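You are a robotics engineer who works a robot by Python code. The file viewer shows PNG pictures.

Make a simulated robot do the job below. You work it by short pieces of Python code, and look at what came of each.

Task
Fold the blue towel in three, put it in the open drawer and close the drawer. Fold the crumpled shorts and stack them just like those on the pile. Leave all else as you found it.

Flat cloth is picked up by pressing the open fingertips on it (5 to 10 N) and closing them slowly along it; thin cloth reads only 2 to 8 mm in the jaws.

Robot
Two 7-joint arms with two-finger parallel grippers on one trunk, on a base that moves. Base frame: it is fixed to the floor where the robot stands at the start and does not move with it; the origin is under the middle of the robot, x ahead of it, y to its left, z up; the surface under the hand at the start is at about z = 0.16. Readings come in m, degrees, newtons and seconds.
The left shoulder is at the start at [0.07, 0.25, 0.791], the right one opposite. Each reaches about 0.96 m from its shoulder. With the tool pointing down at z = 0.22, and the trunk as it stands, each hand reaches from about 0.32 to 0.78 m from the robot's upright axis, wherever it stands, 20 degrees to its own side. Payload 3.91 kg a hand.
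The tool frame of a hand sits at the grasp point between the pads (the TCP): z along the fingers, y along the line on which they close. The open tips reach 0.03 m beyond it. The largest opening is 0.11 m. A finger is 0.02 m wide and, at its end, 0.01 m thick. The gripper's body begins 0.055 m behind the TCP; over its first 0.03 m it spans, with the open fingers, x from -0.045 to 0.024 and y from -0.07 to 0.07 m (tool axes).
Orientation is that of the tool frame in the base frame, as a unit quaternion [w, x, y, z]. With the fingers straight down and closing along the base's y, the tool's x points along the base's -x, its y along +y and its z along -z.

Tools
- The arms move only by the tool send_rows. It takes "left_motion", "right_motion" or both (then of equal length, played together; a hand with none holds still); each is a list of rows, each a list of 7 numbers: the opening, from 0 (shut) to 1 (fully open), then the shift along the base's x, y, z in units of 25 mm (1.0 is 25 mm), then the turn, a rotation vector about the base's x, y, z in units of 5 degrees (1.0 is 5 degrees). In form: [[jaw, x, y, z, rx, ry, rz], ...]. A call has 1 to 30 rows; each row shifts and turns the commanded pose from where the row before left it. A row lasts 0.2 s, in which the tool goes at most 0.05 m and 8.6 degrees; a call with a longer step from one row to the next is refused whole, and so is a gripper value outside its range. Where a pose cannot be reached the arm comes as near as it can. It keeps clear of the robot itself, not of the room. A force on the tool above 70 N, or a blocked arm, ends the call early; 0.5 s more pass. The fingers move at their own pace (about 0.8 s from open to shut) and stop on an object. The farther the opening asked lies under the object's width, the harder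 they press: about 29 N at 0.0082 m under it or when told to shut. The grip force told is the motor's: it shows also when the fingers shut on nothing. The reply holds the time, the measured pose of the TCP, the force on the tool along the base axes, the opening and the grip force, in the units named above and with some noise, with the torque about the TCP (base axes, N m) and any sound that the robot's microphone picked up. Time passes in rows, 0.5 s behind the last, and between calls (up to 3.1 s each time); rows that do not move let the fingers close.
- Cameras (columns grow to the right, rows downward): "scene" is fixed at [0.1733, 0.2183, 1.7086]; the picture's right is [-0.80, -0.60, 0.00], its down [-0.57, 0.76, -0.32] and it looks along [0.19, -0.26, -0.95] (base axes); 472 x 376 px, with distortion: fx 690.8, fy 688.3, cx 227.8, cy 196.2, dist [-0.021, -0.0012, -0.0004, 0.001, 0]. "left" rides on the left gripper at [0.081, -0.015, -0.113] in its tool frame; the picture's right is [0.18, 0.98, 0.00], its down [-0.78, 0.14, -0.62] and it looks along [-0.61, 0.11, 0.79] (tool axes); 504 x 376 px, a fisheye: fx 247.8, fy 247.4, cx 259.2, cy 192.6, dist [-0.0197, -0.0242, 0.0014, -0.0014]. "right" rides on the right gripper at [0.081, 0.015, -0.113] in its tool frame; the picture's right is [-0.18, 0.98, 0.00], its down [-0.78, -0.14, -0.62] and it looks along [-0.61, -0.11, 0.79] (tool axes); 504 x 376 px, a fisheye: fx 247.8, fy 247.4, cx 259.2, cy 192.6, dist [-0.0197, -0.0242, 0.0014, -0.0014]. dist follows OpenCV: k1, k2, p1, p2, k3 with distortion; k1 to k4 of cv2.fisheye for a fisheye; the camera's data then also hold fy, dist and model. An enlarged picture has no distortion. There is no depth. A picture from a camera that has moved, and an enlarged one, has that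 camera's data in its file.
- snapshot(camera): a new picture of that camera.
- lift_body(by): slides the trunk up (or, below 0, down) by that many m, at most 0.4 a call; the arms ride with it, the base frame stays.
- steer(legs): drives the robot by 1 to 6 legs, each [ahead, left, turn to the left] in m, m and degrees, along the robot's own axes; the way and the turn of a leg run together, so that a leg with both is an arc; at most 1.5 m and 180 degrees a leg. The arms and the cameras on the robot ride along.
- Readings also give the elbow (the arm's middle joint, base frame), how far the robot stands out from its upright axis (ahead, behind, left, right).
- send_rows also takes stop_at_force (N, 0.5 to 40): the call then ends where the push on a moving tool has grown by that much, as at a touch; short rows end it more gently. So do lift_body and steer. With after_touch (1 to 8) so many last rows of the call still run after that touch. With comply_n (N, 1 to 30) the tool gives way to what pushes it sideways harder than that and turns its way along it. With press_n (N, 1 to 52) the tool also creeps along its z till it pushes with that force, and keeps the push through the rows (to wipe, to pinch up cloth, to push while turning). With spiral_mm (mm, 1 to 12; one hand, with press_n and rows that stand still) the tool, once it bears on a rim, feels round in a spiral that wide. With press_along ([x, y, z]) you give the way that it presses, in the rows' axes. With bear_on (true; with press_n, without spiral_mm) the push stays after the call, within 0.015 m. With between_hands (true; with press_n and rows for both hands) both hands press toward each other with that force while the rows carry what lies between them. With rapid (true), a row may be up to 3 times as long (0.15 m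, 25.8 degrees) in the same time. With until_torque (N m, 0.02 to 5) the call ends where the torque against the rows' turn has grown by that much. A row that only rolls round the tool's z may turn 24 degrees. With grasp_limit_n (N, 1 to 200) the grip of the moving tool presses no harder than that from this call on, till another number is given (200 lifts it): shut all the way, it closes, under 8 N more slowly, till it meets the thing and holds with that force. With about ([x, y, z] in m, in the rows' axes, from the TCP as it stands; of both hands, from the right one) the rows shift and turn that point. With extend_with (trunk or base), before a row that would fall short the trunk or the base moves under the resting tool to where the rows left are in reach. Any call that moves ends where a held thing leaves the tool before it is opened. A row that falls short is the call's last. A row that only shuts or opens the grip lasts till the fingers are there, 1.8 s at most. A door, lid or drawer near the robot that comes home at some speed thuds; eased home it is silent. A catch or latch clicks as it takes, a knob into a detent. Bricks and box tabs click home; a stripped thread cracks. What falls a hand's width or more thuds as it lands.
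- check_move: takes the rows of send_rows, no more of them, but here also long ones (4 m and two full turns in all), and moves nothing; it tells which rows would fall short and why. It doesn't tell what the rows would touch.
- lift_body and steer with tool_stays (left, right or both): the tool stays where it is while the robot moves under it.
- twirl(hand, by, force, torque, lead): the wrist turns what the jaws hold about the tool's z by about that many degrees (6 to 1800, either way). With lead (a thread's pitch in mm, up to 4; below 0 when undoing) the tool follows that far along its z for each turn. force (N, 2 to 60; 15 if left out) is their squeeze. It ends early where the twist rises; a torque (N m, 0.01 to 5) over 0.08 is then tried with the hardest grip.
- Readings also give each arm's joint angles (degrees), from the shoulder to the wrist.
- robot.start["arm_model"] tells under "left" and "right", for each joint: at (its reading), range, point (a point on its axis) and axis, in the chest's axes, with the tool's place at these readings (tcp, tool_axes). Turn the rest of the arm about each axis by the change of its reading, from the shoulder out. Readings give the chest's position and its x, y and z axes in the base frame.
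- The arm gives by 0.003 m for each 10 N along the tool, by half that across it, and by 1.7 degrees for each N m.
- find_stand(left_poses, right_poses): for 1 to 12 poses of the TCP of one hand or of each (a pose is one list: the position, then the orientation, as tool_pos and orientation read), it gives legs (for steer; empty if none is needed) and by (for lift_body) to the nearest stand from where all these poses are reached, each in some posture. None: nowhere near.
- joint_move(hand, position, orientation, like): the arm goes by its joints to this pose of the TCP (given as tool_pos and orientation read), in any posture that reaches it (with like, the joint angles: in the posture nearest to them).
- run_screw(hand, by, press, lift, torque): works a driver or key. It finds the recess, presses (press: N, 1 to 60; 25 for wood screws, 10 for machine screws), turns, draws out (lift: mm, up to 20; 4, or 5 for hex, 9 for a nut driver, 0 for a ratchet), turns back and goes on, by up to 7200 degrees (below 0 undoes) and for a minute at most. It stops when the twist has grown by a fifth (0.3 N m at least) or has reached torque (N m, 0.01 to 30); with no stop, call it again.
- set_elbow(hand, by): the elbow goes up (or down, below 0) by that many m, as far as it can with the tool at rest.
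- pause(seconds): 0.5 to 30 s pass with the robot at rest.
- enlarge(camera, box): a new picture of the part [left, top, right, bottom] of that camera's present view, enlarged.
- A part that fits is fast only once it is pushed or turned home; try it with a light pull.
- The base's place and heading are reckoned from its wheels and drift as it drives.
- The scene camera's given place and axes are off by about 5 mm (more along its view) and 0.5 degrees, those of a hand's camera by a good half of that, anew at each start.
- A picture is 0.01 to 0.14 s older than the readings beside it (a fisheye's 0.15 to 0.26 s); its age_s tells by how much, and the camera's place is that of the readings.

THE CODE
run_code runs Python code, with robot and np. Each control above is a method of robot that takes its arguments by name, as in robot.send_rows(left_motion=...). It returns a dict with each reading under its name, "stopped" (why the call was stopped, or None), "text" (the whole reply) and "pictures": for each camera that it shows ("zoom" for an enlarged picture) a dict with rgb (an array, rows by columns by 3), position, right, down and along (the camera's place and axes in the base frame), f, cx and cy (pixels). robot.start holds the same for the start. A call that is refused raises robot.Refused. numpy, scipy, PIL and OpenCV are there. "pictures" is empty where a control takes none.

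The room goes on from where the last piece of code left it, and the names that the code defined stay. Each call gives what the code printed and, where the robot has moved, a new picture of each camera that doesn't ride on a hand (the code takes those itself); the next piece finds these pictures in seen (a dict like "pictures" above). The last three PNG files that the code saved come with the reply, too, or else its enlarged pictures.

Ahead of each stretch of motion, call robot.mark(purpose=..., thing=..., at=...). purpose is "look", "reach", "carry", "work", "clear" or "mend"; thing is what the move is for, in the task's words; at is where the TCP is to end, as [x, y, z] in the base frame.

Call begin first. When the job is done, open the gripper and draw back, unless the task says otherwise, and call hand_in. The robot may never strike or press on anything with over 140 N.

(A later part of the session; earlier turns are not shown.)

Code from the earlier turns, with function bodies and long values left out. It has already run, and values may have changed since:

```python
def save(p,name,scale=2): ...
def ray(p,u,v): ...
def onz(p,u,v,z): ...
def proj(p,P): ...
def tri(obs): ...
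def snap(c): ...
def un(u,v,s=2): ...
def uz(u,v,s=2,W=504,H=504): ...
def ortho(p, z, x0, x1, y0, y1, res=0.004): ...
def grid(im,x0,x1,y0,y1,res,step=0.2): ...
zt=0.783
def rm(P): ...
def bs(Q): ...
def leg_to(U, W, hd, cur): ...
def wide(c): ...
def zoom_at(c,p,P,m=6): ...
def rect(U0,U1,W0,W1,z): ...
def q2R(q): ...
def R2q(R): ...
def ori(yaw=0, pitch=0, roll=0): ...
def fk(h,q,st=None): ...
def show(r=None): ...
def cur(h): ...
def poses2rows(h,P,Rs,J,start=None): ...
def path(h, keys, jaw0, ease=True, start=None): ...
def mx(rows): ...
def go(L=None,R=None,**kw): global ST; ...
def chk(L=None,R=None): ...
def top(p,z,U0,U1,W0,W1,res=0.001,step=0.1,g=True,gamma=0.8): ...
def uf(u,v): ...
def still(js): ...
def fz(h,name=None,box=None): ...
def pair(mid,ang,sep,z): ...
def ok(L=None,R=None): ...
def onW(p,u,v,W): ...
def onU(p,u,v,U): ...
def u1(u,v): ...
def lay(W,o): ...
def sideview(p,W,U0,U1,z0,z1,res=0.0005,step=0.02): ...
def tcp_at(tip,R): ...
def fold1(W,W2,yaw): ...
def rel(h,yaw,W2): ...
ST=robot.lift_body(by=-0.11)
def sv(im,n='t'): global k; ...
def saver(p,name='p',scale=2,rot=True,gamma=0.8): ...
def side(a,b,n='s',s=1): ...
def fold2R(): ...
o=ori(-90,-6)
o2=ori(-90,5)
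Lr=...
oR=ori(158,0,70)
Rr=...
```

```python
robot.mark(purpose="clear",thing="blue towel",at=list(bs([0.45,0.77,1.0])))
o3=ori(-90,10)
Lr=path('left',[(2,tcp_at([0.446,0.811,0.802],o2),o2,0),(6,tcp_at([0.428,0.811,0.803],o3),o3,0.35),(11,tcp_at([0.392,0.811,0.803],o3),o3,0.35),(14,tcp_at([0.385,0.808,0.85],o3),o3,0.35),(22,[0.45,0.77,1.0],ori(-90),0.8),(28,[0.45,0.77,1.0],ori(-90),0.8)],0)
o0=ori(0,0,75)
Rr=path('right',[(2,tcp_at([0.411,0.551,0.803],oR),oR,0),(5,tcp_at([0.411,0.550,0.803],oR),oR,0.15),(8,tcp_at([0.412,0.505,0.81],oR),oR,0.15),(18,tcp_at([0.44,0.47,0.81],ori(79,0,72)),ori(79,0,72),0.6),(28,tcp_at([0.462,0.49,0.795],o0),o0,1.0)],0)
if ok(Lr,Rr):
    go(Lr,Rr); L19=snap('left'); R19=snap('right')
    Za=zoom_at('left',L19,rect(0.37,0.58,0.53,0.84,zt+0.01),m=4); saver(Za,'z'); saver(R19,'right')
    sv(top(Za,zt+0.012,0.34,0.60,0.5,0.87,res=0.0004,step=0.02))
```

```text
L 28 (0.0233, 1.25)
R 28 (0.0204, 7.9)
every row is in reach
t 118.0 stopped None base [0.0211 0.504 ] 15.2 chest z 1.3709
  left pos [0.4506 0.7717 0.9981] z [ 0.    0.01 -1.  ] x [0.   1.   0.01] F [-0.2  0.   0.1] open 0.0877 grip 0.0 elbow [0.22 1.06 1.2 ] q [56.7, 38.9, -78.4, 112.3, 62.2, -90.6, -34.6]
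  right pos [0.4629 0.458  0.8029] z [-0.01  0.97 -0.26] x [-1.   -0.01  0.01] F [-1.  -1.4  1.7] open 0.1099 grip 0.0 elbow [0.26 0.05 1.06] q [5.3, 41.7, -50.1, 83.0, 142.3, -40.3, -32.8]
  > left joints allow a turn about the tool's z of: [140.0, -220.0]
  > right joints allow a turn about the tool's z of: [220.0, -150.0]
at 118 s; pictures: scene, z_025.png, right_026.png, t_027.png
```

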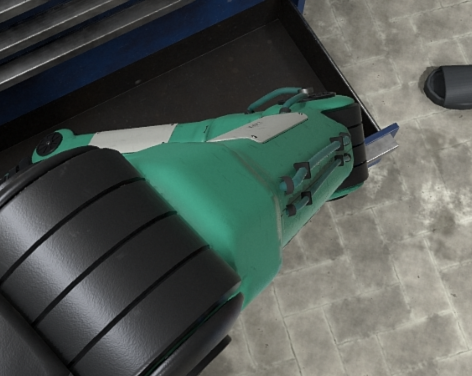

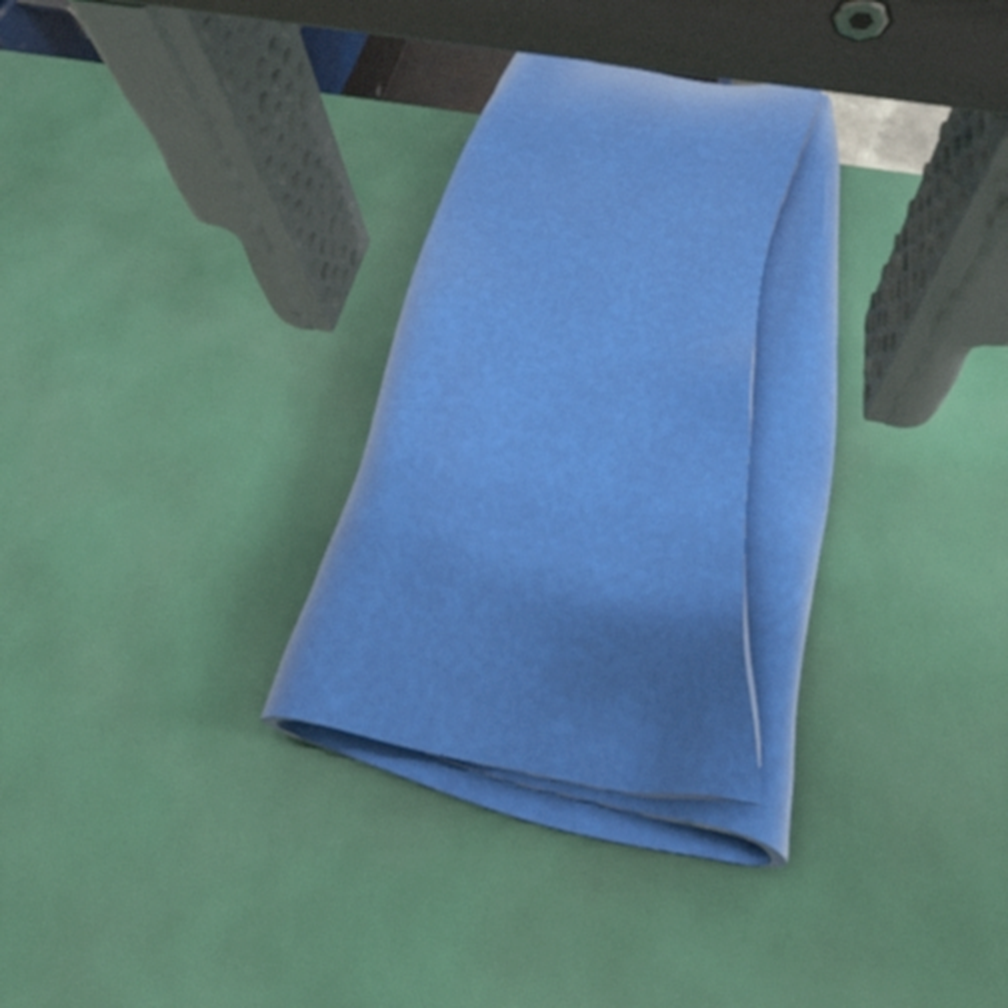

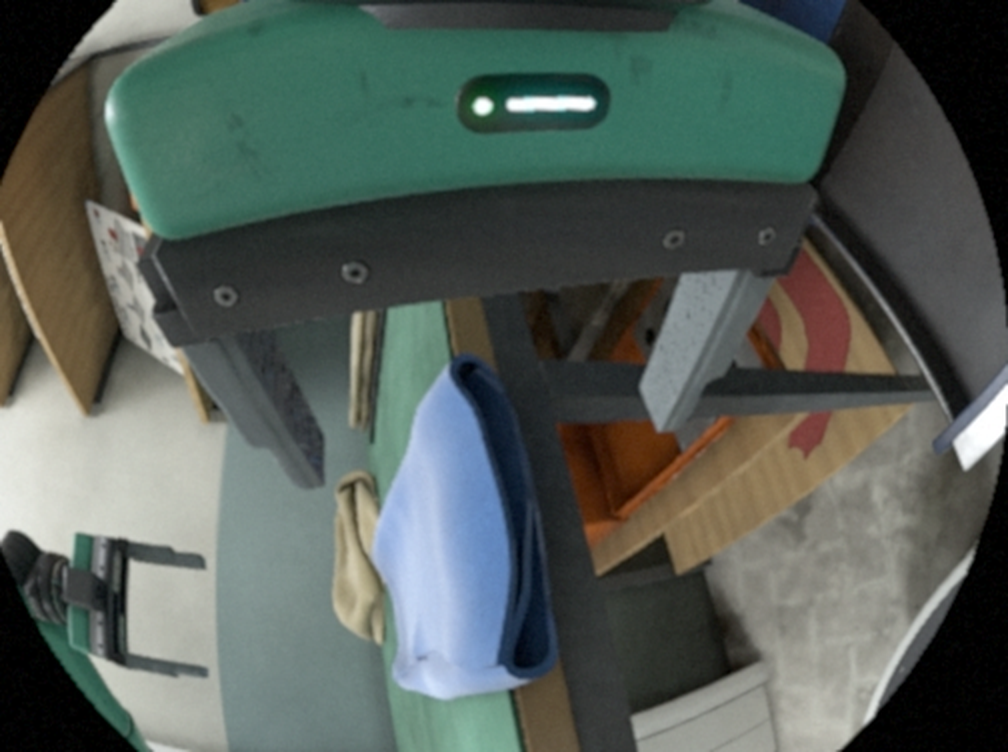

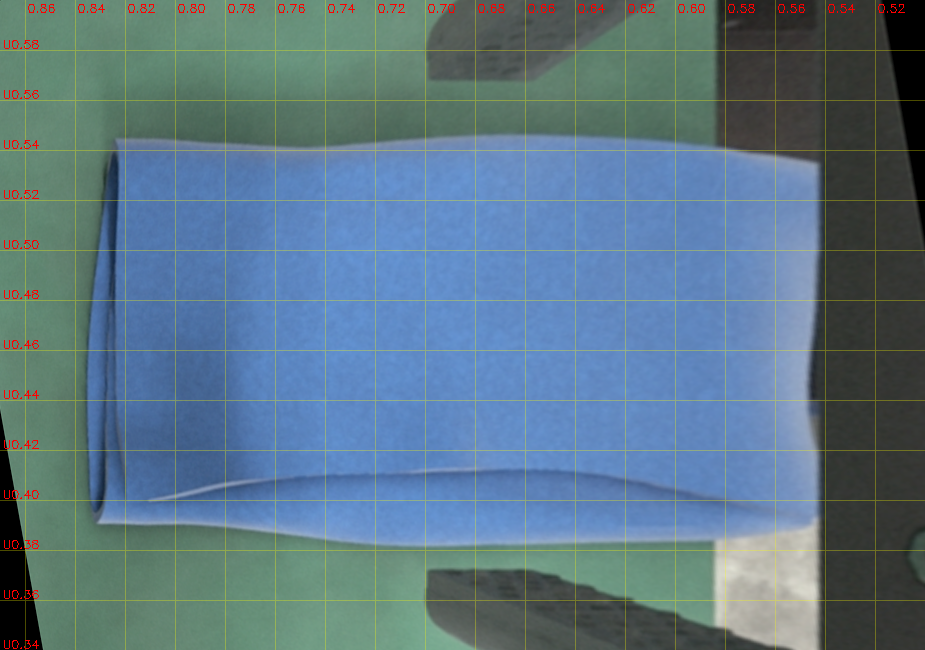

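```python
robot.mark(purpose="reach",thing="blue towel",at=list(bs([0.463,0.552,0.811])))
Rr=path('right',[(6,tcp_at([0.463,0.571,0.785],o0),o0,1.0),(12,tcp_at([0.463,0.564,0.823],o0),o0,0.45),(16,tcp_at([0.463,0.587,0.823],o0),o0,0.45),(21,tcp_at([0.463,0.583,0.805],o0),o0,0.0),(22,tcp_at([0.463,0.583,0.805],o0),o0,0.0)],1.0)
if ok(R=Rr):
    go(R=Rr); R20=snap('right'); saver(R20,'right'); L20=snap('left')
    Za=zoom_at('left',L20,rect(0.37,0.58,0.53,0.84,zt+0.01),m=4); side(Za,fz('right',box=[180,90,340,220]))
```

```text
R 22 (0.0204, 0.1)
every row is in reach
t 122.5 stopped None base [0.0211 0.504 ] 15.2 chest z 1.3707
  left pos [0.4505 0.772  0.9981] z [ 0.    0.01 -1.  ] x [0.   1.   0.01] F [-0.2 -0.3  0.1] open 0.0877 grip 0.1 elbow [0.22 1.06 1.2 ] q [56.8, 39.0, -78.4, 112.4, 62.2, -90.7, -34.6]
  right pos [0.462  0.5545 0.8124] z [ 0.    0.97 -0.26] x [-1.  0. -0.] F [-0.7 -1.4  1.8] open 0.0081 grip 21.9 elbow [0.28 0.1  1.04] q [11.0, 34.4, -56.0, 83.9, 136.0, -30.9, -26.0]
  > right joints allow a turn about the tool's z of: [210.0, -160.0]
at 123 s; pictures: scene, right_028.png, s_029.png
```

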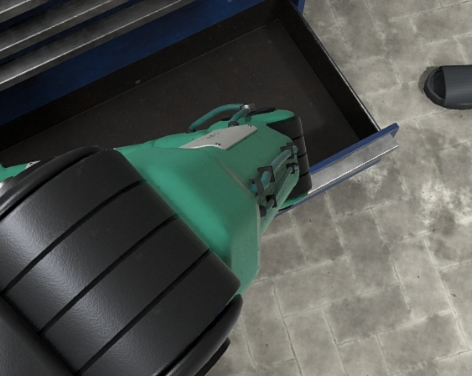

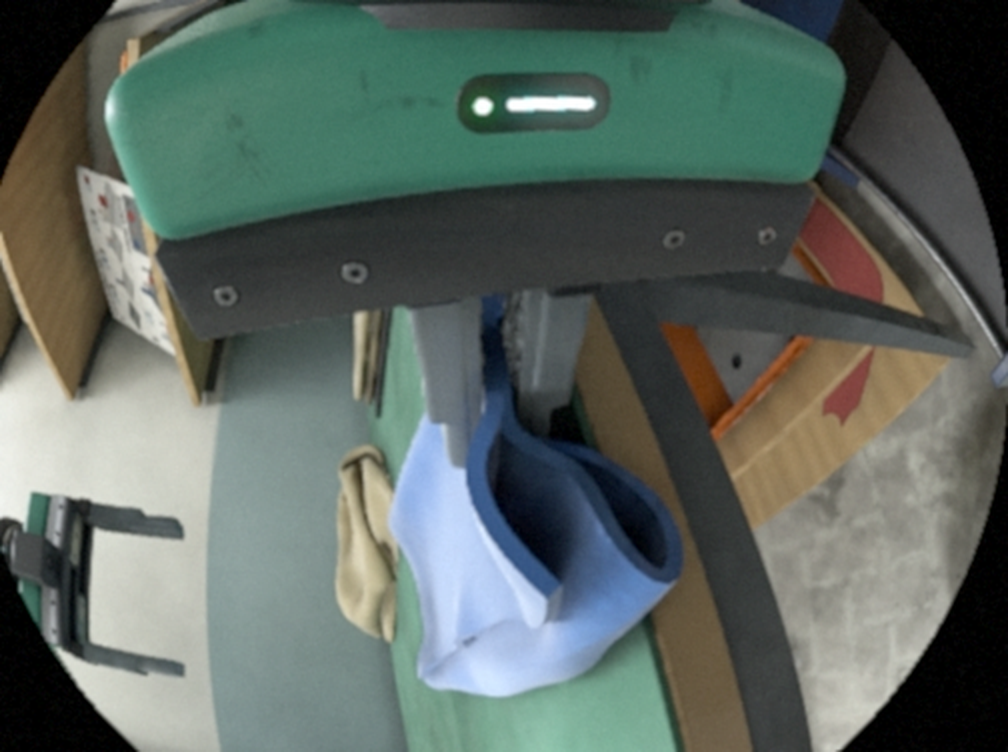

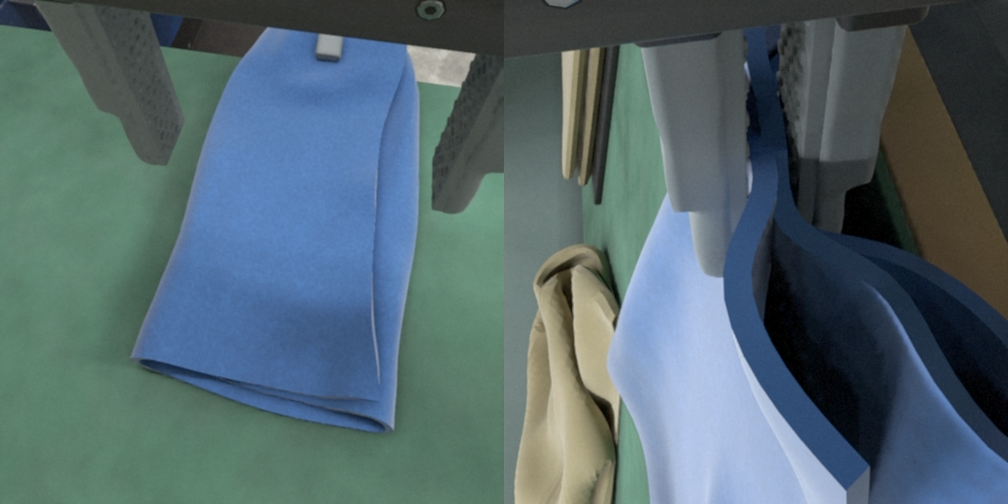

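```python
robot.mark(purpose="carry",thing="blue towel",at=list(bs([0.62,-0.14,0.20])))
ks=[(4,(0.463,0.587,0.86),0,62),(10,(0.48,0.61,0.98),3,32),(16,(0.52,0.62,1.075),10,5),(20,(0.55,0.62,1.09),15,0)]
Rr=path('right',[(n,tcp_at(t,ori(y,0,r_)),ori(y,0,r_),0) for n,t,y,r_ in ks],0)
Lr=path('left',[(10,[0.45,0.82,1.06],ori(-45),0.4),(20,[0.45,0.83,1.10],ori(15),0.0)],0.8)
if ok(Lr,Rr):
    go(Lr,Rr); L21=wide('left'); R21=snap('right'); saver(L21,'left'); saver(R21,'right')
```

```text
L 20 (0.0107, 6.0)
R 20 (0.0247, 5.02)
right hand would fall short: row 9, 10, 11, 12, 13, 14, 15, 16, 19 (row 9: joint 3, 5 at its end (1 is at the shoulder); short by 0.012 m and 3.0 degrees; another posture of the arm reaches the last pose; with extend_with the robot looks for a place from which the rows are in reach)
at 123 s; pictures: scene
```

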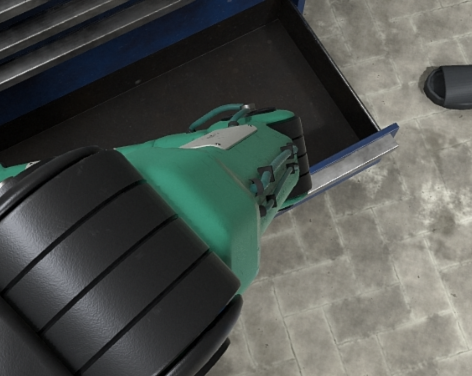

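```python
def mk(h,ks,j0,j=0): return path(h,[(n,tcp_at(t,ori(*o)),ori(*o),j) for n,t,o in ks],j0)
for ks in ([(4,(0.463,0.587,0.85),(0,0,50)),(9,(0.475,0.61,0.93),(3,0,22)),(16,(0.52,0.62,1.075),(10,0,5)),(20,(0.55,0.62,1.09),(15,0,0))],
           [(4,(0.465,0.587,0.86),(0,3,55)),(9,(0.49,0.61,0.95),(3,6,30)),(16,(0.54,0.62,1.075),(10,3,18)),(20,(0.56,0.62,1.09),(15,0,15))],
           [(4,(0.465,0.587,0.86),(0,5,62)),(10,(0.50,0.61,0.98),(3,10,40)),(16,(0.54,0.62,1.075),(10,8,28)),(20,(0.56,0.62,1.09),(15,5,25))]):
    chk(Lr,mk('right',ks,0))
```

```text
L 20 (0.0107, 6.0)
R 20 (0.0269, 6.24)
right hand would fall short: row 7, 8, 9, 10, 11, 12, 13, 14, 15, 16 (row 7: joint 3, 5 at its end (1 is at the shoulder); short by 0.015 m and 5.0 degrees; another posture of the arm reaches the last pose; with extend_with the robot looks for a place from which the rows are in reach)
L 20 (0.0107, 6.0)
R 20 (0.0236, 5.06)
right hand would fall short: row 9, 11, 13 (row 9: joint 3, 5 at its end (1 is at the shoulder); short by 0.022 m and 6.0 degrees; another posture of the arm reaches the last pose; with extend_with the robot looks for a place from which the rows are in reach)
L 20 (0.0107, 6.0)
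R 20 (0.0249, 3.73)
every row is in reach
at 123 s; pictures: scene
```

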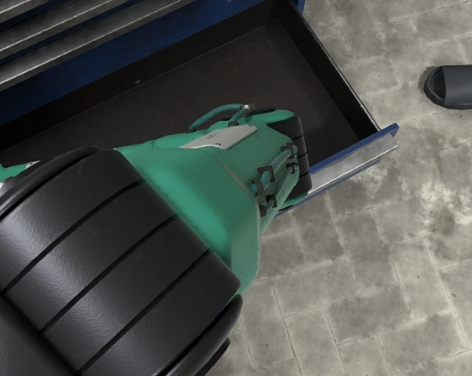

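```python
ks=[(4,(0.465,0.587,0.86),(0,3,62)),(10,(0.50,0.61,0.98),(3,5,42)),(16,(0.54,0.62,1.075),(10,3,30)),(20,(0.56,0.62,1.09),(15,-5,25))]
Rr=mk('right',ks,0)
if not ok(Lr,Rr):
    ks=[(4,(0.465,0.587,0.86),(0,5,62)),(10,(0.50,0.61,0.98),(3,10,40)),(16,(0.54,0.62,1.075),(10,8,28)),(20,(0.56,0.62,1.09),(15,5,25))]; Rr=mk('right',ks,0)
if ok(Lr,Rr):
    go(Lr,Rr); L21=wide('left'); R21=snap('right'); saver(L21,'left'); saver(R21,'right')
```

```text
L 20 (0.0107, 6.0)
R 20 (0.0247, 3.35)
every row is in reach
L 20 (0.0107, 6.0)
R 20 (0.0247, 3.35)
every row is in reach
t 127.8 stopped None base [0.0211 0.504 ] 15.2 chest z 1.3703
  left pos [0.4504 0.8294 1.0996] z [-0.  0. -1.] x [-0.97 -0.26  0.  ] F [-0.4  0.1  0.1] open 0.0 grip 20.3 elbow [0.2  1.09 1.22] q [57.7, 44.8, -63.2, 117.1, 70.9, -102.5, 64.7]
  right pos [0.558  0.6069 1.1164] z [ 0.09  0.42 -0.91] x [-0.96 -0.2  -0.18] F [ 0.2 -0.1  0.2] open 0.0081 grip 21.4 elbow [0.5  0.29 1.58] q [124.1, 12.9, -147.0, 112.5, 103.5, -13.2, 81.4]
  > left joints allow a turn about the tool's z of: [240.0, -110.0]
  > right joints allow a turn about the tool's z of: [90.0, -250.0]
at 129 s; pictures: scene, left_030.png, right_031.png
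```

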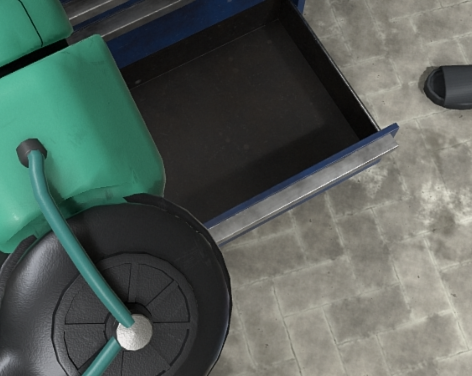

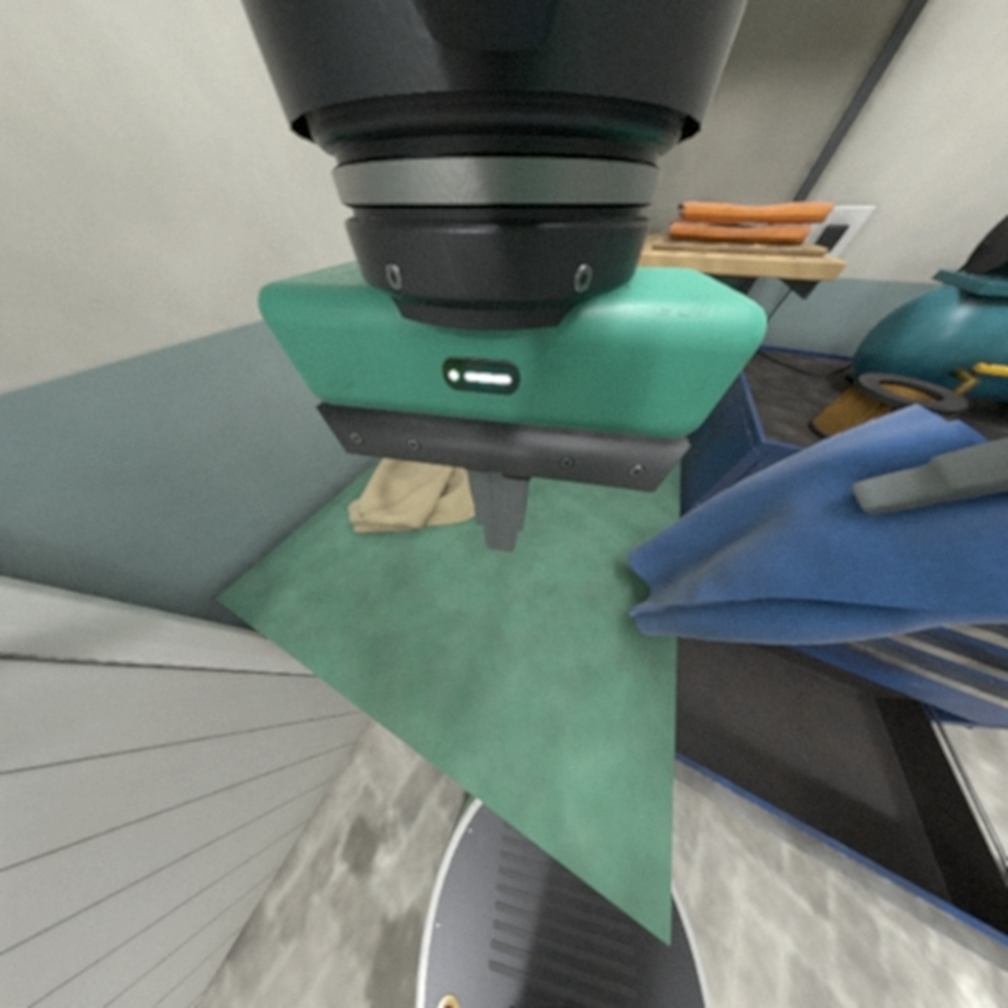

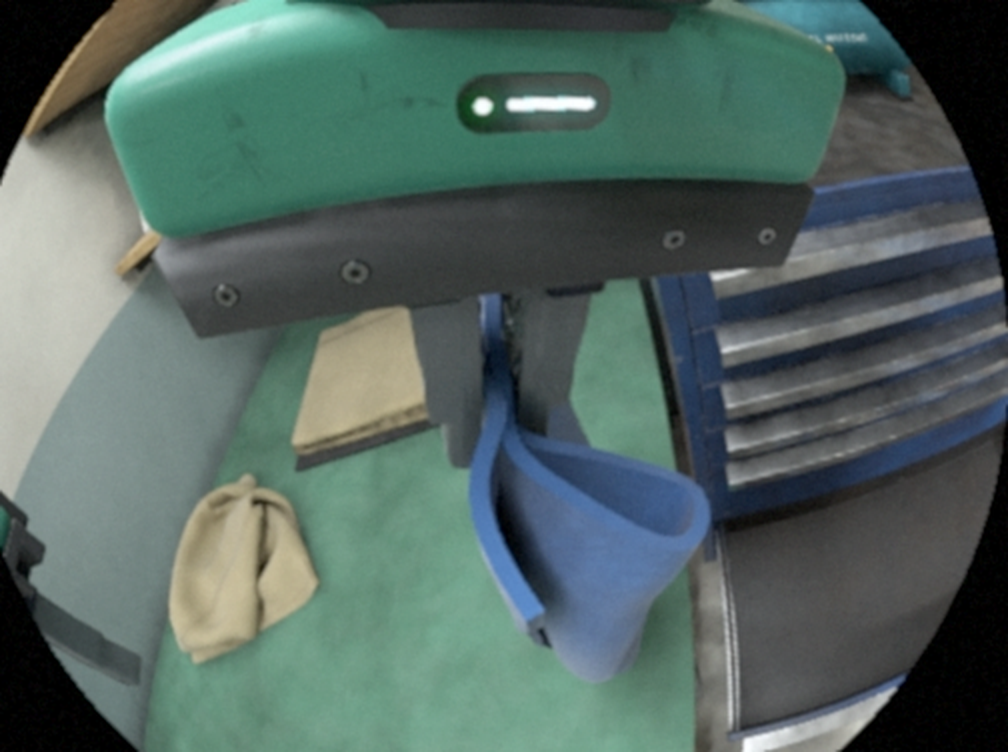

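```python
leg=leg_to(0.02,-0.08,-24,ST['robot x, y, heading']); print(leg)
ST=robot.steer(legs=[leg]); show()
L22=wide('left'); R22=wide('right'); saver(L22,'left'); saver(R22,'right')
sv(top(L22,0.335,0.2,1.1,-0.5,0.7,res=0.0012,step=0.1))
```

```text
[-0.07859873892110177, -0.5803900819463629, -15.2]
t 133.3 stopped None base [ 0.0154 -0.069 ] -1.5 chest z 1.3702
  left pos [0.5179 0.1186 1.0999] z [-0.  0. -1.] x [-1.    0.03  0.  ] F [-0.2  0.1  0.2] open 0.0 grip 20.2 elbow [0.35 0.44 1.22] q [57.7, 44.8, -63.2, 117.1, 70.9, -102.4, 64.7]
  right pos [ 0.5567 -0.126   1.117 ] z [ 0.2   0.37 -0.9 ] x [-0.98  0.09 -0.19] F [-0.2 -0.2  0.3] open 0.0081 grip 21.8 elbow [ 0.41 -0.41  1.58] q [124.3, 12.8, -147.2, 112.6, 103.3, -12.9, 81.7]
at 135 s; pictures: scene, left_032.png, right_033.png, t_034.png
```

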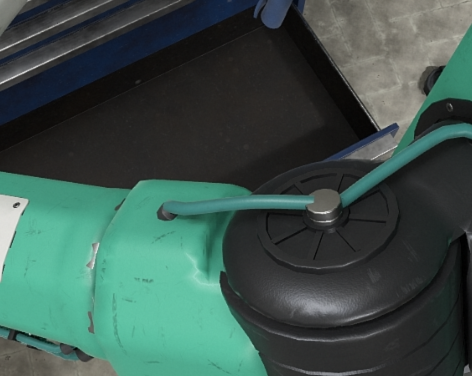

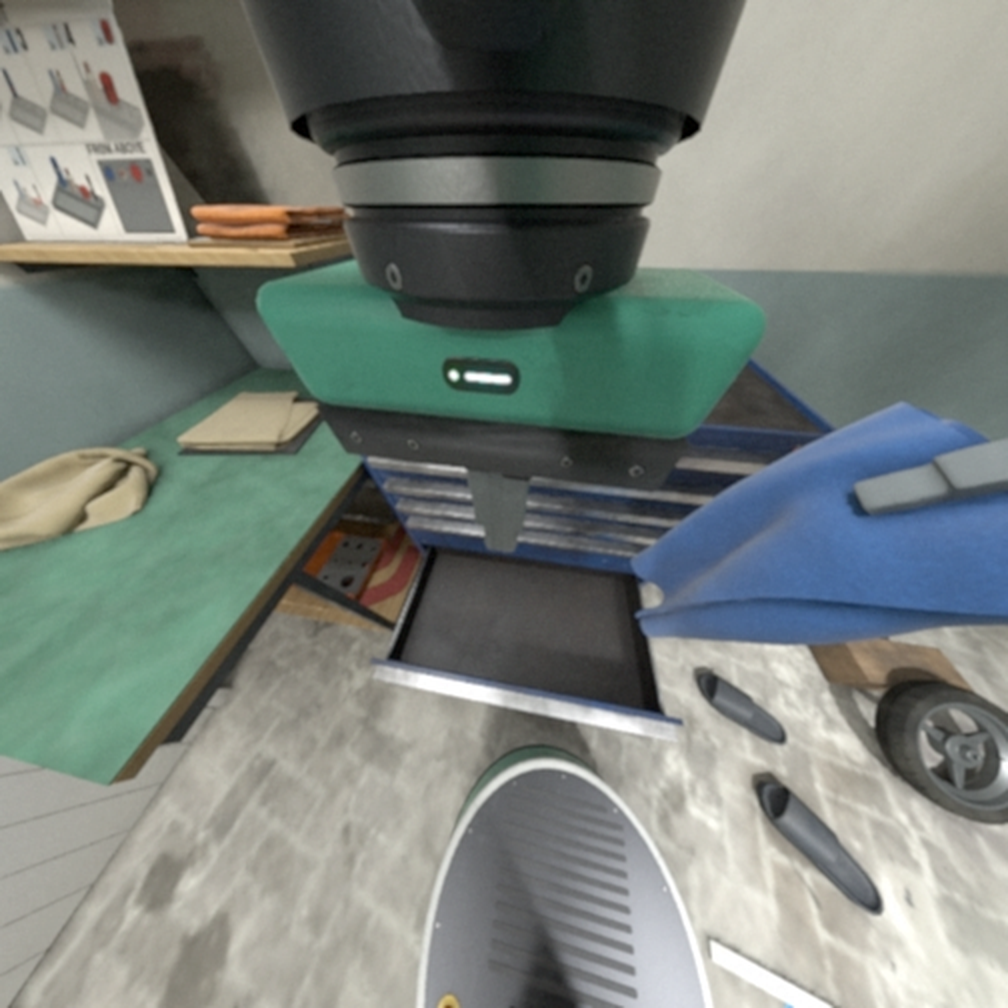

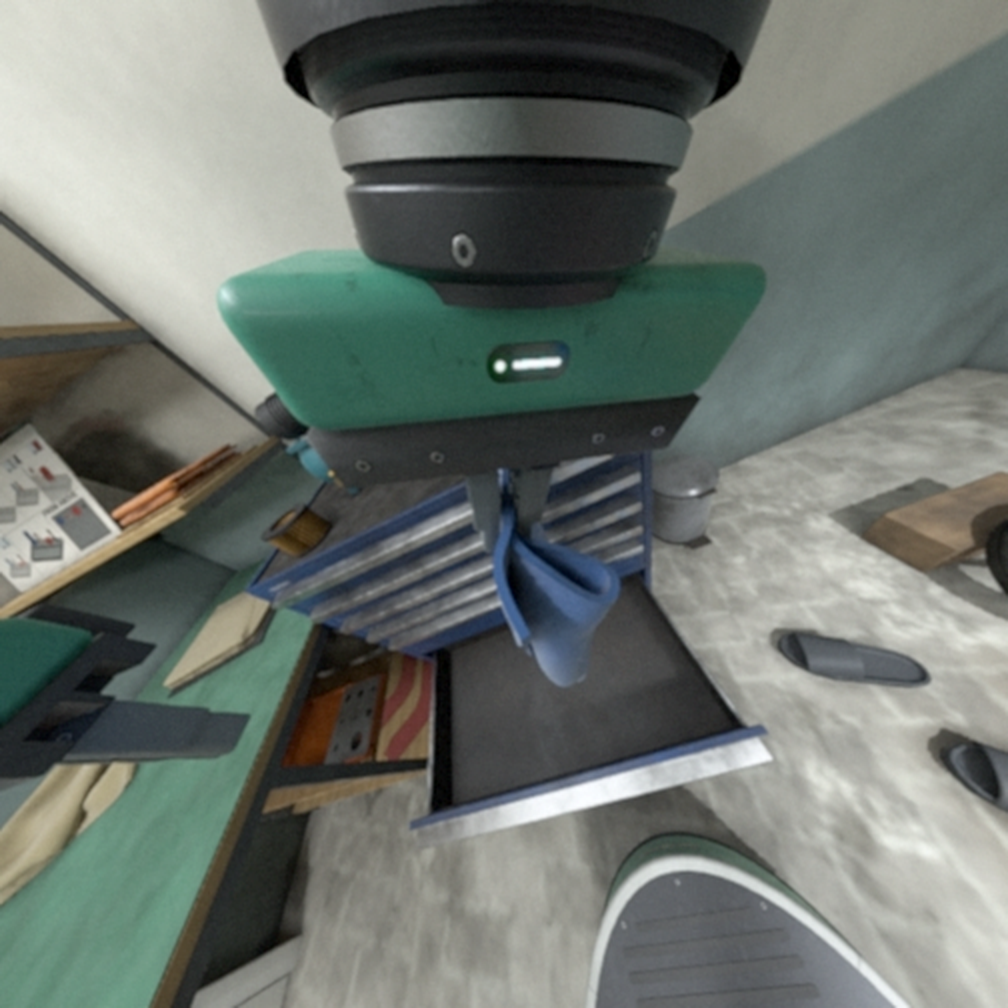

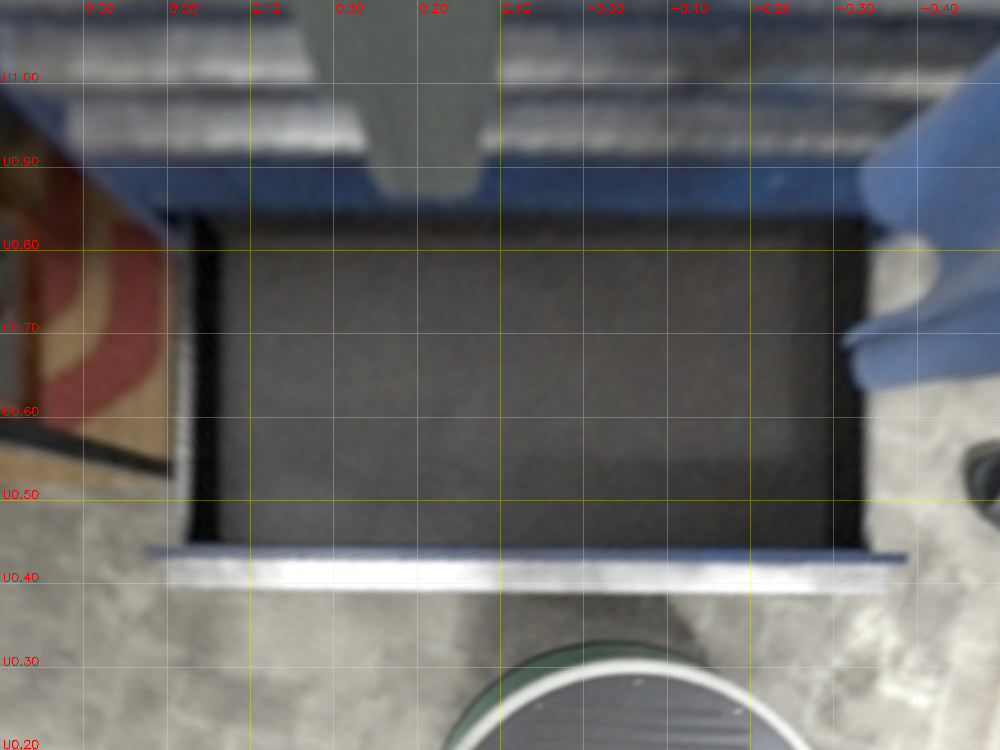

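```python
print('table corner',rm(onz(L22,*uz(110,783),zt)),rm(onz(L22,*uz(365,457),zt)))
x,e=tri([(L22,*uz(373,662)),(R22,*uz(412,825))]); print('front L',rm(x),e)
x,e=tri([(L22,*uz(682,722)),(R22,*uz(765,727))]); print('front R',rm(x),e)
x,e=tri([(L22,*uz(675,740)),(R22,*uz(773,762))]); print('handle R',rm(x),e)
oL=ori(0,-28)
Lr=path('left',[(14,tcp_at([0.355,0.15,0.875],oL),oL,0.1)],0)
o1=ori(0,0,22)
Rr=path('right',[(14,tcp_at([0.60,0.08,0.99],o1),o1,0)],0)
chk(Lr,Rr)
```

```text
table corner [0.2758 0.5636 0.783 ] [0.8703 0.5551 0.783 ]
front L [0.4318 0.4891 0.3958] [0.0031, 0.0031]
front R [ 0.43   -0.368   0.3691] [0.0014, 0.0014]
handle R [ 0.3888 -0.3381  0.3735] [0.0046, 0.0046]
L 14 (0.0285, 2.02)
R 14 (0.0237, 0.84)
every row is in reach
at 138 s; pictures: scene
```

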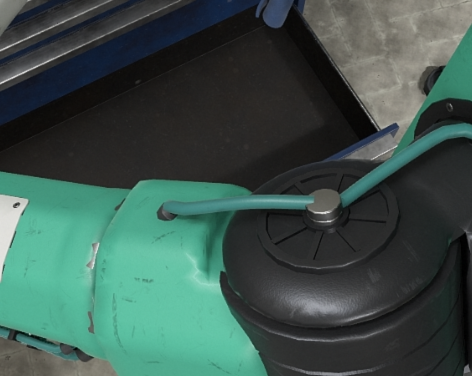

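```python
go(Lr,Rr)
e=rm(ST['left_elbow'])
if e[1]<0.45 or np.hypot(e[0]-0.27,e[1]-0.56)>0.15:
    ST=robot.lift_body(by=-0.4); show()
    L23=snap('left'); R23=snap('right'); saver(L23,'left'); saver(R23,'right')
```

```text
t 142.6 stopped None base [ 0.0153 -0.069 ] -1.5 chest z 1.3703
  left pos [0.3406 0.1506 0.9021] z [ 0.47 -0.   -0.88] x [-0.88 -0.   -0.47] F [-0.2 -0.4  0.8] open 0.0111 grip 0.0 elbow [0.19 0.5  1.16] q [22.3, 57.6, -83.4, 133.7, -0.3, -76.5, 87.8]
  right pos [0.5997 0.07   1.0179] z [ 0.01  0.38 -0.93] x [-1.    0.   -0.01] F [-0.3  0.3  0.3] open 0.0081 grip 22.0 elbow [ 0.48 -0.31  1.36] q [90.4, -0.1, -118.5, 75.9, 107.3, -41.5, 66.6]
  > left joints allow a turn about the tool's z of: [300.0, -170.0]
  > right joints allow a turn about the tool's z of: [130.0, -240.0]
at 143 s; pictures: scene
```

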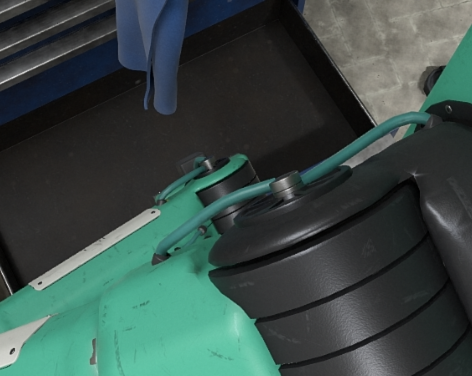

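```python
ST=robot.set_elbow(hand='left',by=-0.11); show(); print(ST['stands out'])
e=rm(ST['left_elbow'])
if np.hypot(e[0]-0.27,e[1]-0.56)>0.135:
    ST=robot.lift_body(by=-0.4); show()
    L23=snap('left'); R23=snap('right'); saver(L23,'left'); saver(R23,'right')
```

```text
t 146.0 stopped None base [ 0.0153 -0.069 ] -1.5 chest z 1.3706
  left pos [0.3409 0.1508 0.9016] z [ 0.47 -0.   -0.89] x [-0.89 -0.   -0.47] F [-0.5 -0.1  0.9] open 0.0111 grip 0.0 elbow [-0.03  0.39  1.05] q [-24.6, 32.3, -25.9, 133.5, -3.6, -75.0, 42.8]
  right pos [0.5999 0.0697 1.0175] z [ 0.01  0.38 -0.93] x [-1.    0.   -0.01] F [-0.5  0.6  0.4] open 0.0081 grip 21.7 elbow [ 0.48 -0.31  1.36] q [90.3, -0.1, -118.5, 75.6, 107.4, -41.6, 66.4]
[0.64, 0.29, 0.54, 0.32]
t 151.7 stopped None base [ 0.0153 -0.069 ] -1.5 chest z 0.97
  left pos [0.3405 0.1501 0.5029] z [ 0.47 -0.   -0.88] x [-0.88 -0.   -0.47] F [-0.3 -0.5  0.7] open 0.0111 grip 0.0 elbow [-0.03  0.39  0.65] q [-24.5, 32.2, -25.8, 133.7, -3.6, -75.2, 42.6]
  right pos [0.5994 0.0691 0.6183] z [ 0.    0.38 -0.93] x [-1.  0. -0.] F [-0.3  0.3  0.2] open 0.0081 grip 21.3 elbow [ 0.48 -0.31  0.96] q [90.6, -0.2, -118.7, 75.5, 108.1, -41.5, 65.8]
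at 152 s; pictures: scene, left_035.png, right_036.png
```

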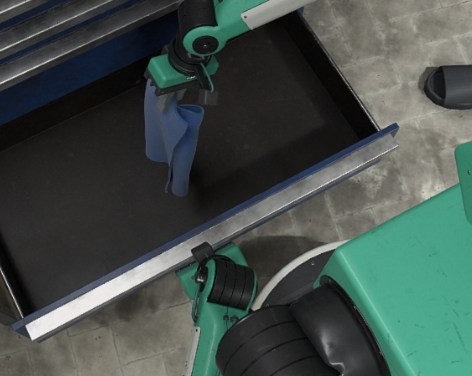

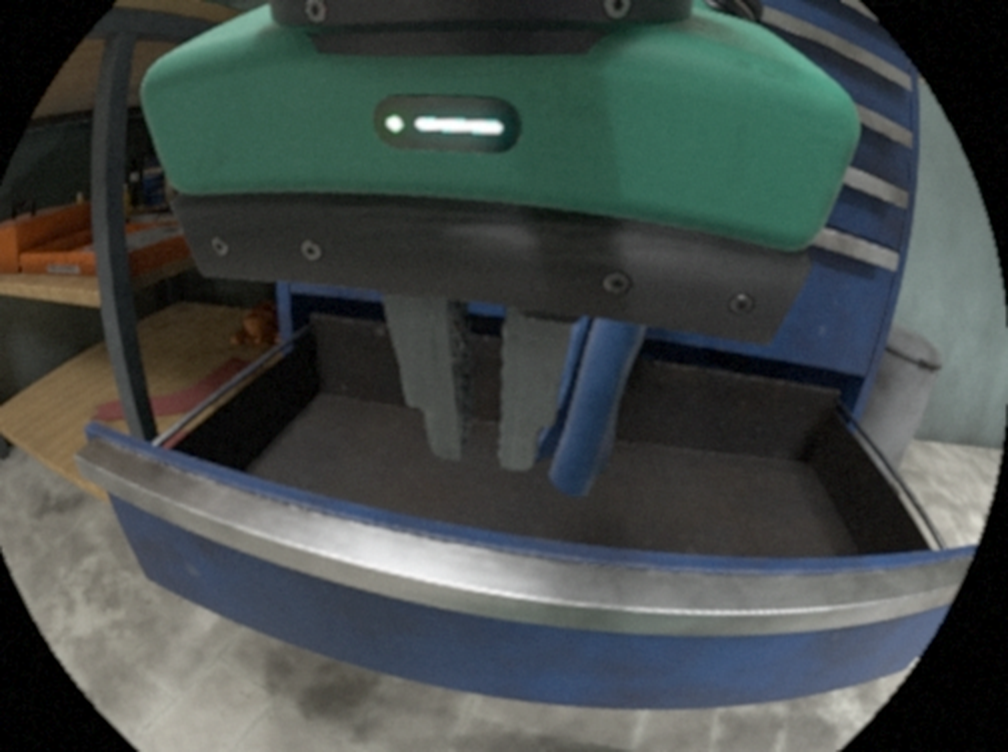

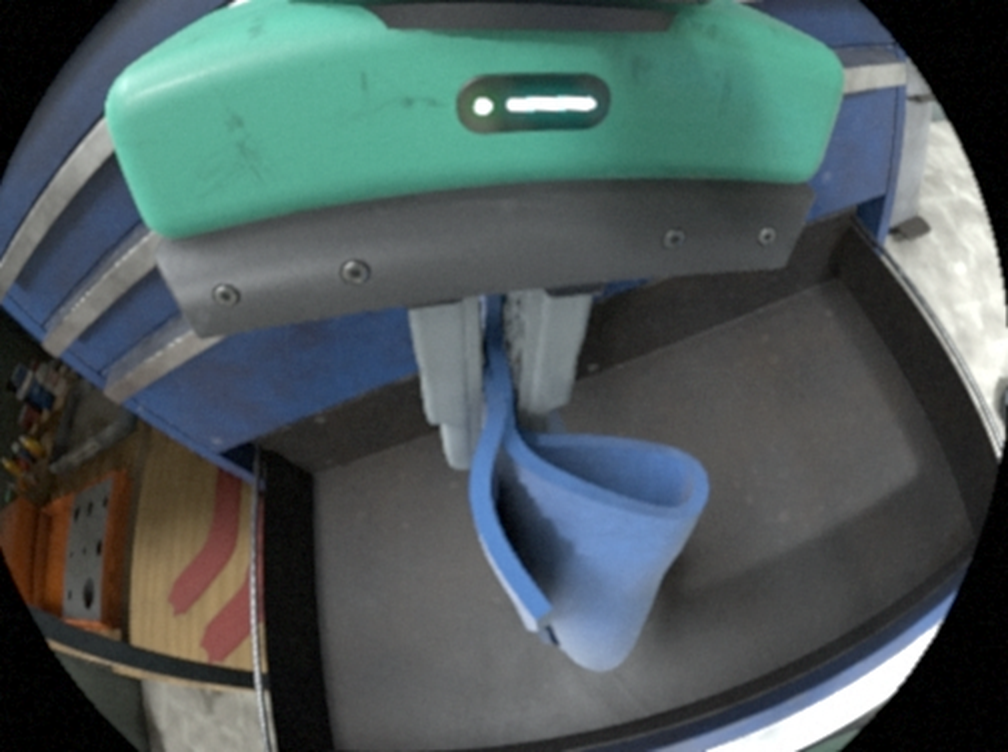

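```python
for n,a,b in [('floor BL',(320,393),(313,473)),('floor BR',(806,462),(838,280)),('wall top BR',(838,392),(857,212)),('towel bottom',(572,495),(600,668))]:
    x,e=tri([(L23,*uf(*a)),(R23,*uf(*b))]); print(n,rm(x),e)
x,e=tri([(L23,*uf(86,425)),(L22,*uz(373,662))]); print('front L top',rm(x),e)
x,e=tri([(L23,*uf(75,455)),(L22,*uz(373,678))]); print('handle L',rm(x),e)
Zs=robot.enlarge(camera='scene',box=[120,70,240,210])['pictures']['zoom']; saver(Zs,'sc',rot=False)
side(robot.enlarge(camera='left',box=[160,110,260,220])['pictures']['zoom'],robot.enlarge(camera='right',box=[130,30,290,190])['pictures']['zoom'])
```

```text
floor BL [0.8948 0.5085 0.1564] [0.0046, 0.0046]
floor BR [ 0.8683 -0.3479  0.1724] [0.0031, 0.0031]
wall top BR [ 0.8574 -0.3481  0.3133] [0.0032, 0.0032]
towel bottom [0.5159 0.1027 0.3315] [0.0043, 0.0043]
front L top [0.4325 0.5126 0.3509] [0.0029, 0.0029]
handle L [0.397  0.4946 0.3456] [0.001, 0.001]
at 152 s; pictures: sc_037.png, s_038.png
```

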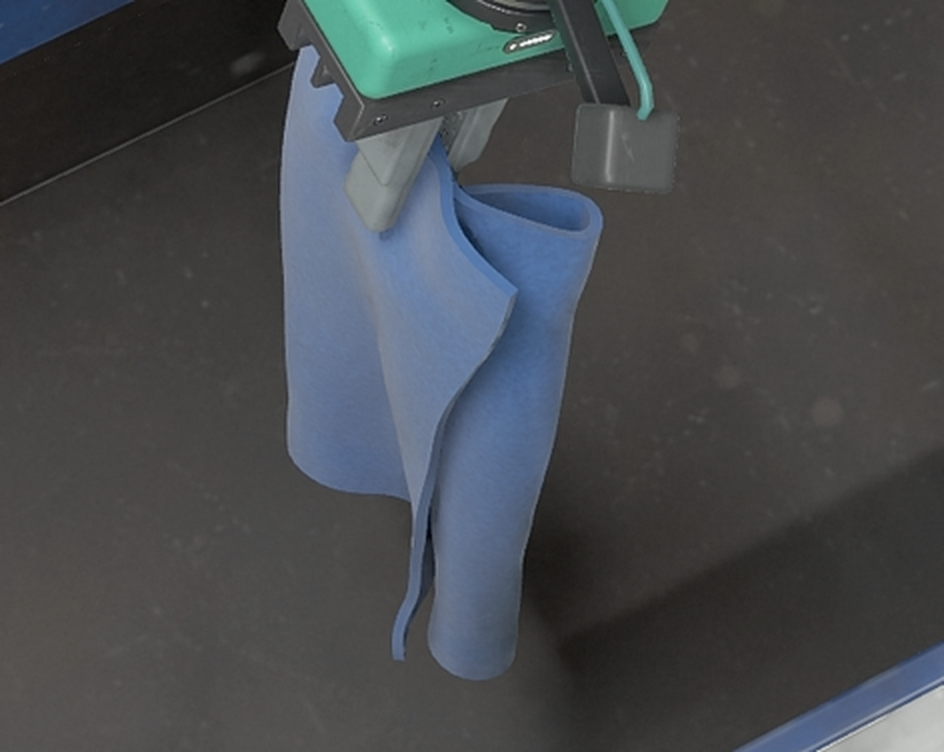

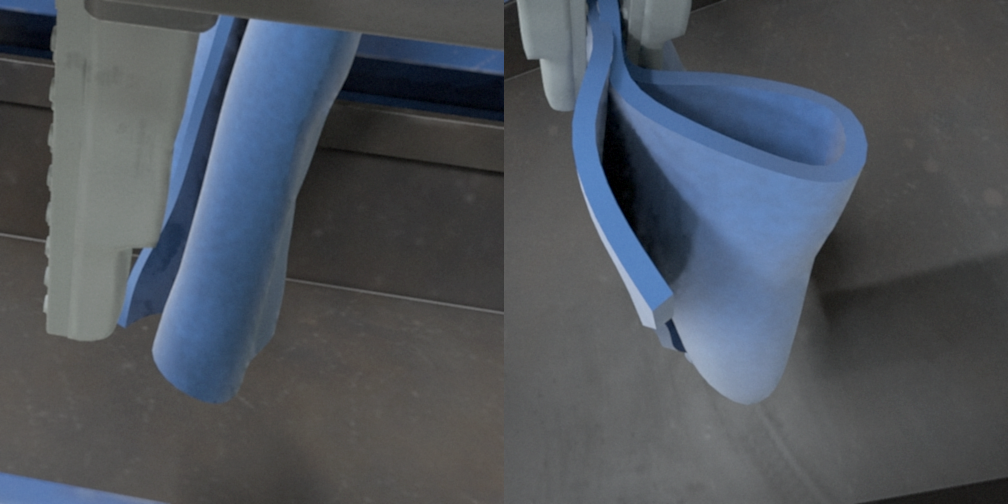

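```python
ST=robot.lift_body(by=-0.09)
ks=[(6,(0.615,0.20,0.465),(0,0,22)),(9,(0.615,0.175,0.42),(0,0,24)),(21,(0.615,-0.025,0.235),(0,0,41)),(26,(0.615,-0.085,0.19),(0,0,46))]
Rr=mk('right',ks,0)
if ok(R=Rr):
    go(R=Rr); R24=snap('right'); saver(R24,'right')
    Zs=robot.enlarge(camera='scene',box=[100,70,300,230])['pictures']['zoom']; saver(Zs,'sc',rot=False)
```

```text
R 26 (0.0301, 1.42)
every row is in reach
t 160.6 stopped None base [ 0.0153 -0.069 ] -1.5 chest z 0.8799
  left pos [0.3405 0.1496 0.4123] z [ 0.46 -0.   -0.89] x [-0.89 -0.   -0.46] F [-0.4 -0.4  0.8] open 0.0111 grip 0.1 elbow [-0.03  0.39  0.56] q [-24.4, 32.2, -25.8, 133.6, -3.5, -75.2, 42.7]
  right pos [ 0.6163 -0.1061  0.2099] z [-0.    0.72 -0.7 ] x [-1. -0.  0.] F [-0.7  0.9  1.5] open 0.0081 grip 21.4 elbow [ 0.35 -0.32  0.59] q [43.8, 2.4, -81.6, 19.3, 128.0, -49.6, -22.2]
  > right joints allow a turn about the tool's z of: [200.0, -150.0]
at 161 s; pictures: scene, right_039.png, sc_040.png
```

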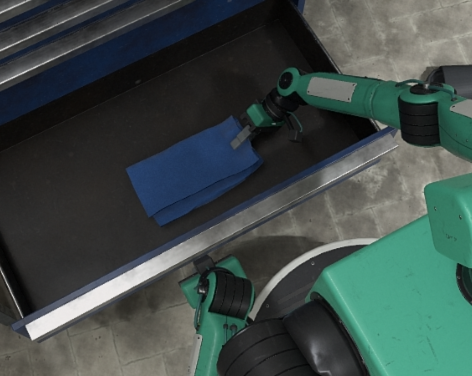

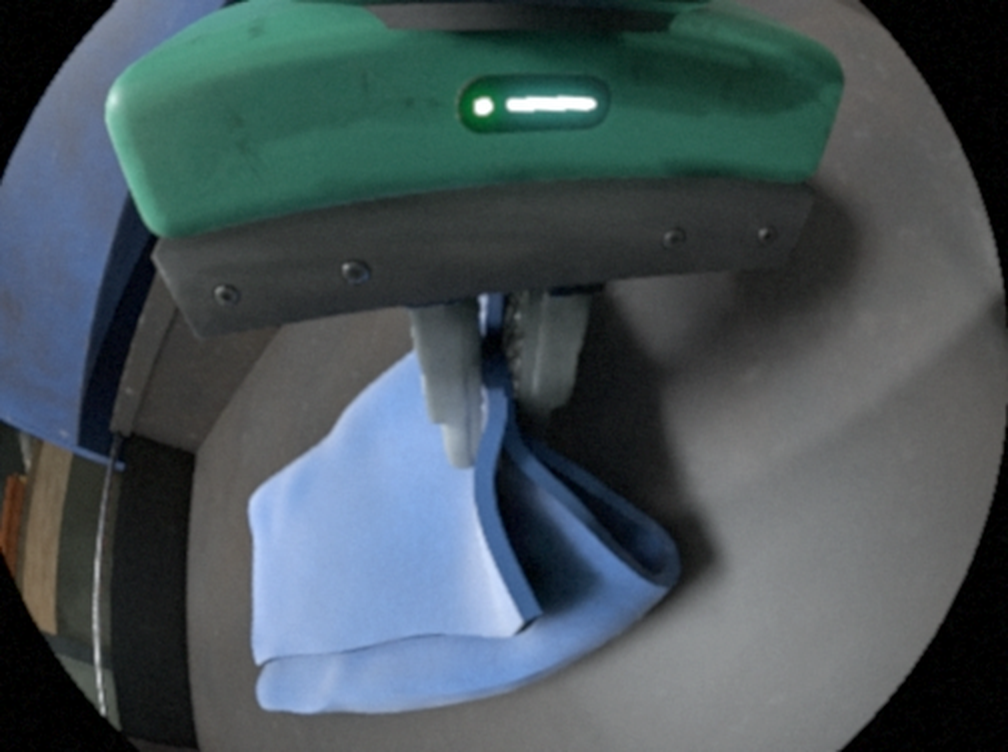

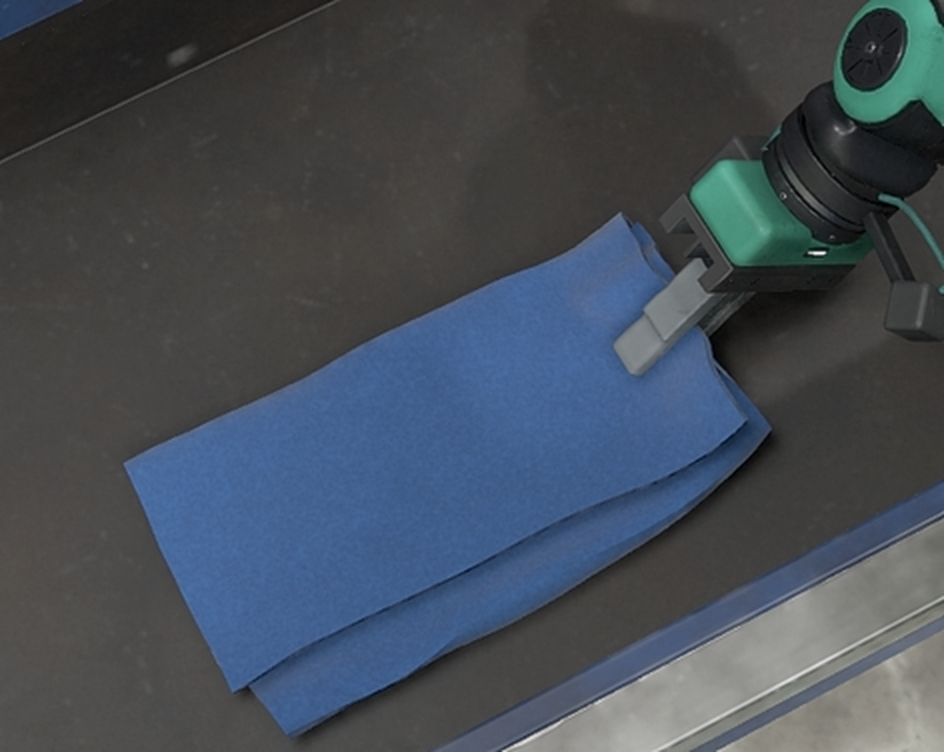

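```python
robot.mark(purpose="clear",thing="blue towel",at=list(bs([0.46,-0.2,0.56])))
ks=[(3,(0.615,-0.085,0.19),(0,0,46),0.24),(8,(0.615,-0.135,0.205),(0,0,40),0.24),(11,(0.605,-0.165,0.27),(0,0,30),0.3),(17,(0.53,-0.19,0.45),(0,0,10),0.5),(21,(0.46,-0.2,0.53),(0,0,0),0.6)]
def mk2(h,ks,j0,**kw): return path(h,[(n,tcp_at(t,ori(*o)),ori(*o),j) for n,t,o,j in ks],j0,**kw)
Rr=mk2('right',ks,0)
if ok(R=Rr):
    go(R=Rr); R25=snap('right'); L25=snap('left'); saver(L25,'left')
    Zs=robot.enlarge(camera='scene',box=[100,70,300,230])['pictures']['zoom']; saver(Zs,'sc',rot=False)
    sv(top(Zs,0.175,0.48,0.76,-0.16,0.26,res=0.0005,step=0.02))
```

```text
R 21 (0.0361, 3.33)
every row is in reach
t 165.8 stopped None base [ 0.0153 -0.069 ] -1.5 chest z 0.8804
  left pos [0.3404 0.15   0.4116] z [ 0.46 -0.   -0.89] x [-0.89 -0.   -0.46] F [-0.4  0.   0.8] open 0.0111 grip 0.0 elbow [-0.03  0.39  0.56] q [-24.5, 32.2, -25.8, 133.4, -3.5, -74.9, 42.7]
  right pos [ 0.4598 -0.1987  0.5602] z [ 0.01 -0.   -1.  ] x [-1.    0.   -0.01] F [-0.  -0.4 -0.2] open 0.0662 grip 0.0 elbow [ 0.42 -0.52  0.94] q [101.1, 30.4, -124.7, 120.0, 83.1, -60.3, 87.2]
  > right joints allow a turn about the tool's z of: [90.0, -260.0]
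at 166 s; pictures: scene, left_041.png, sc_042.png, t_043.png
```

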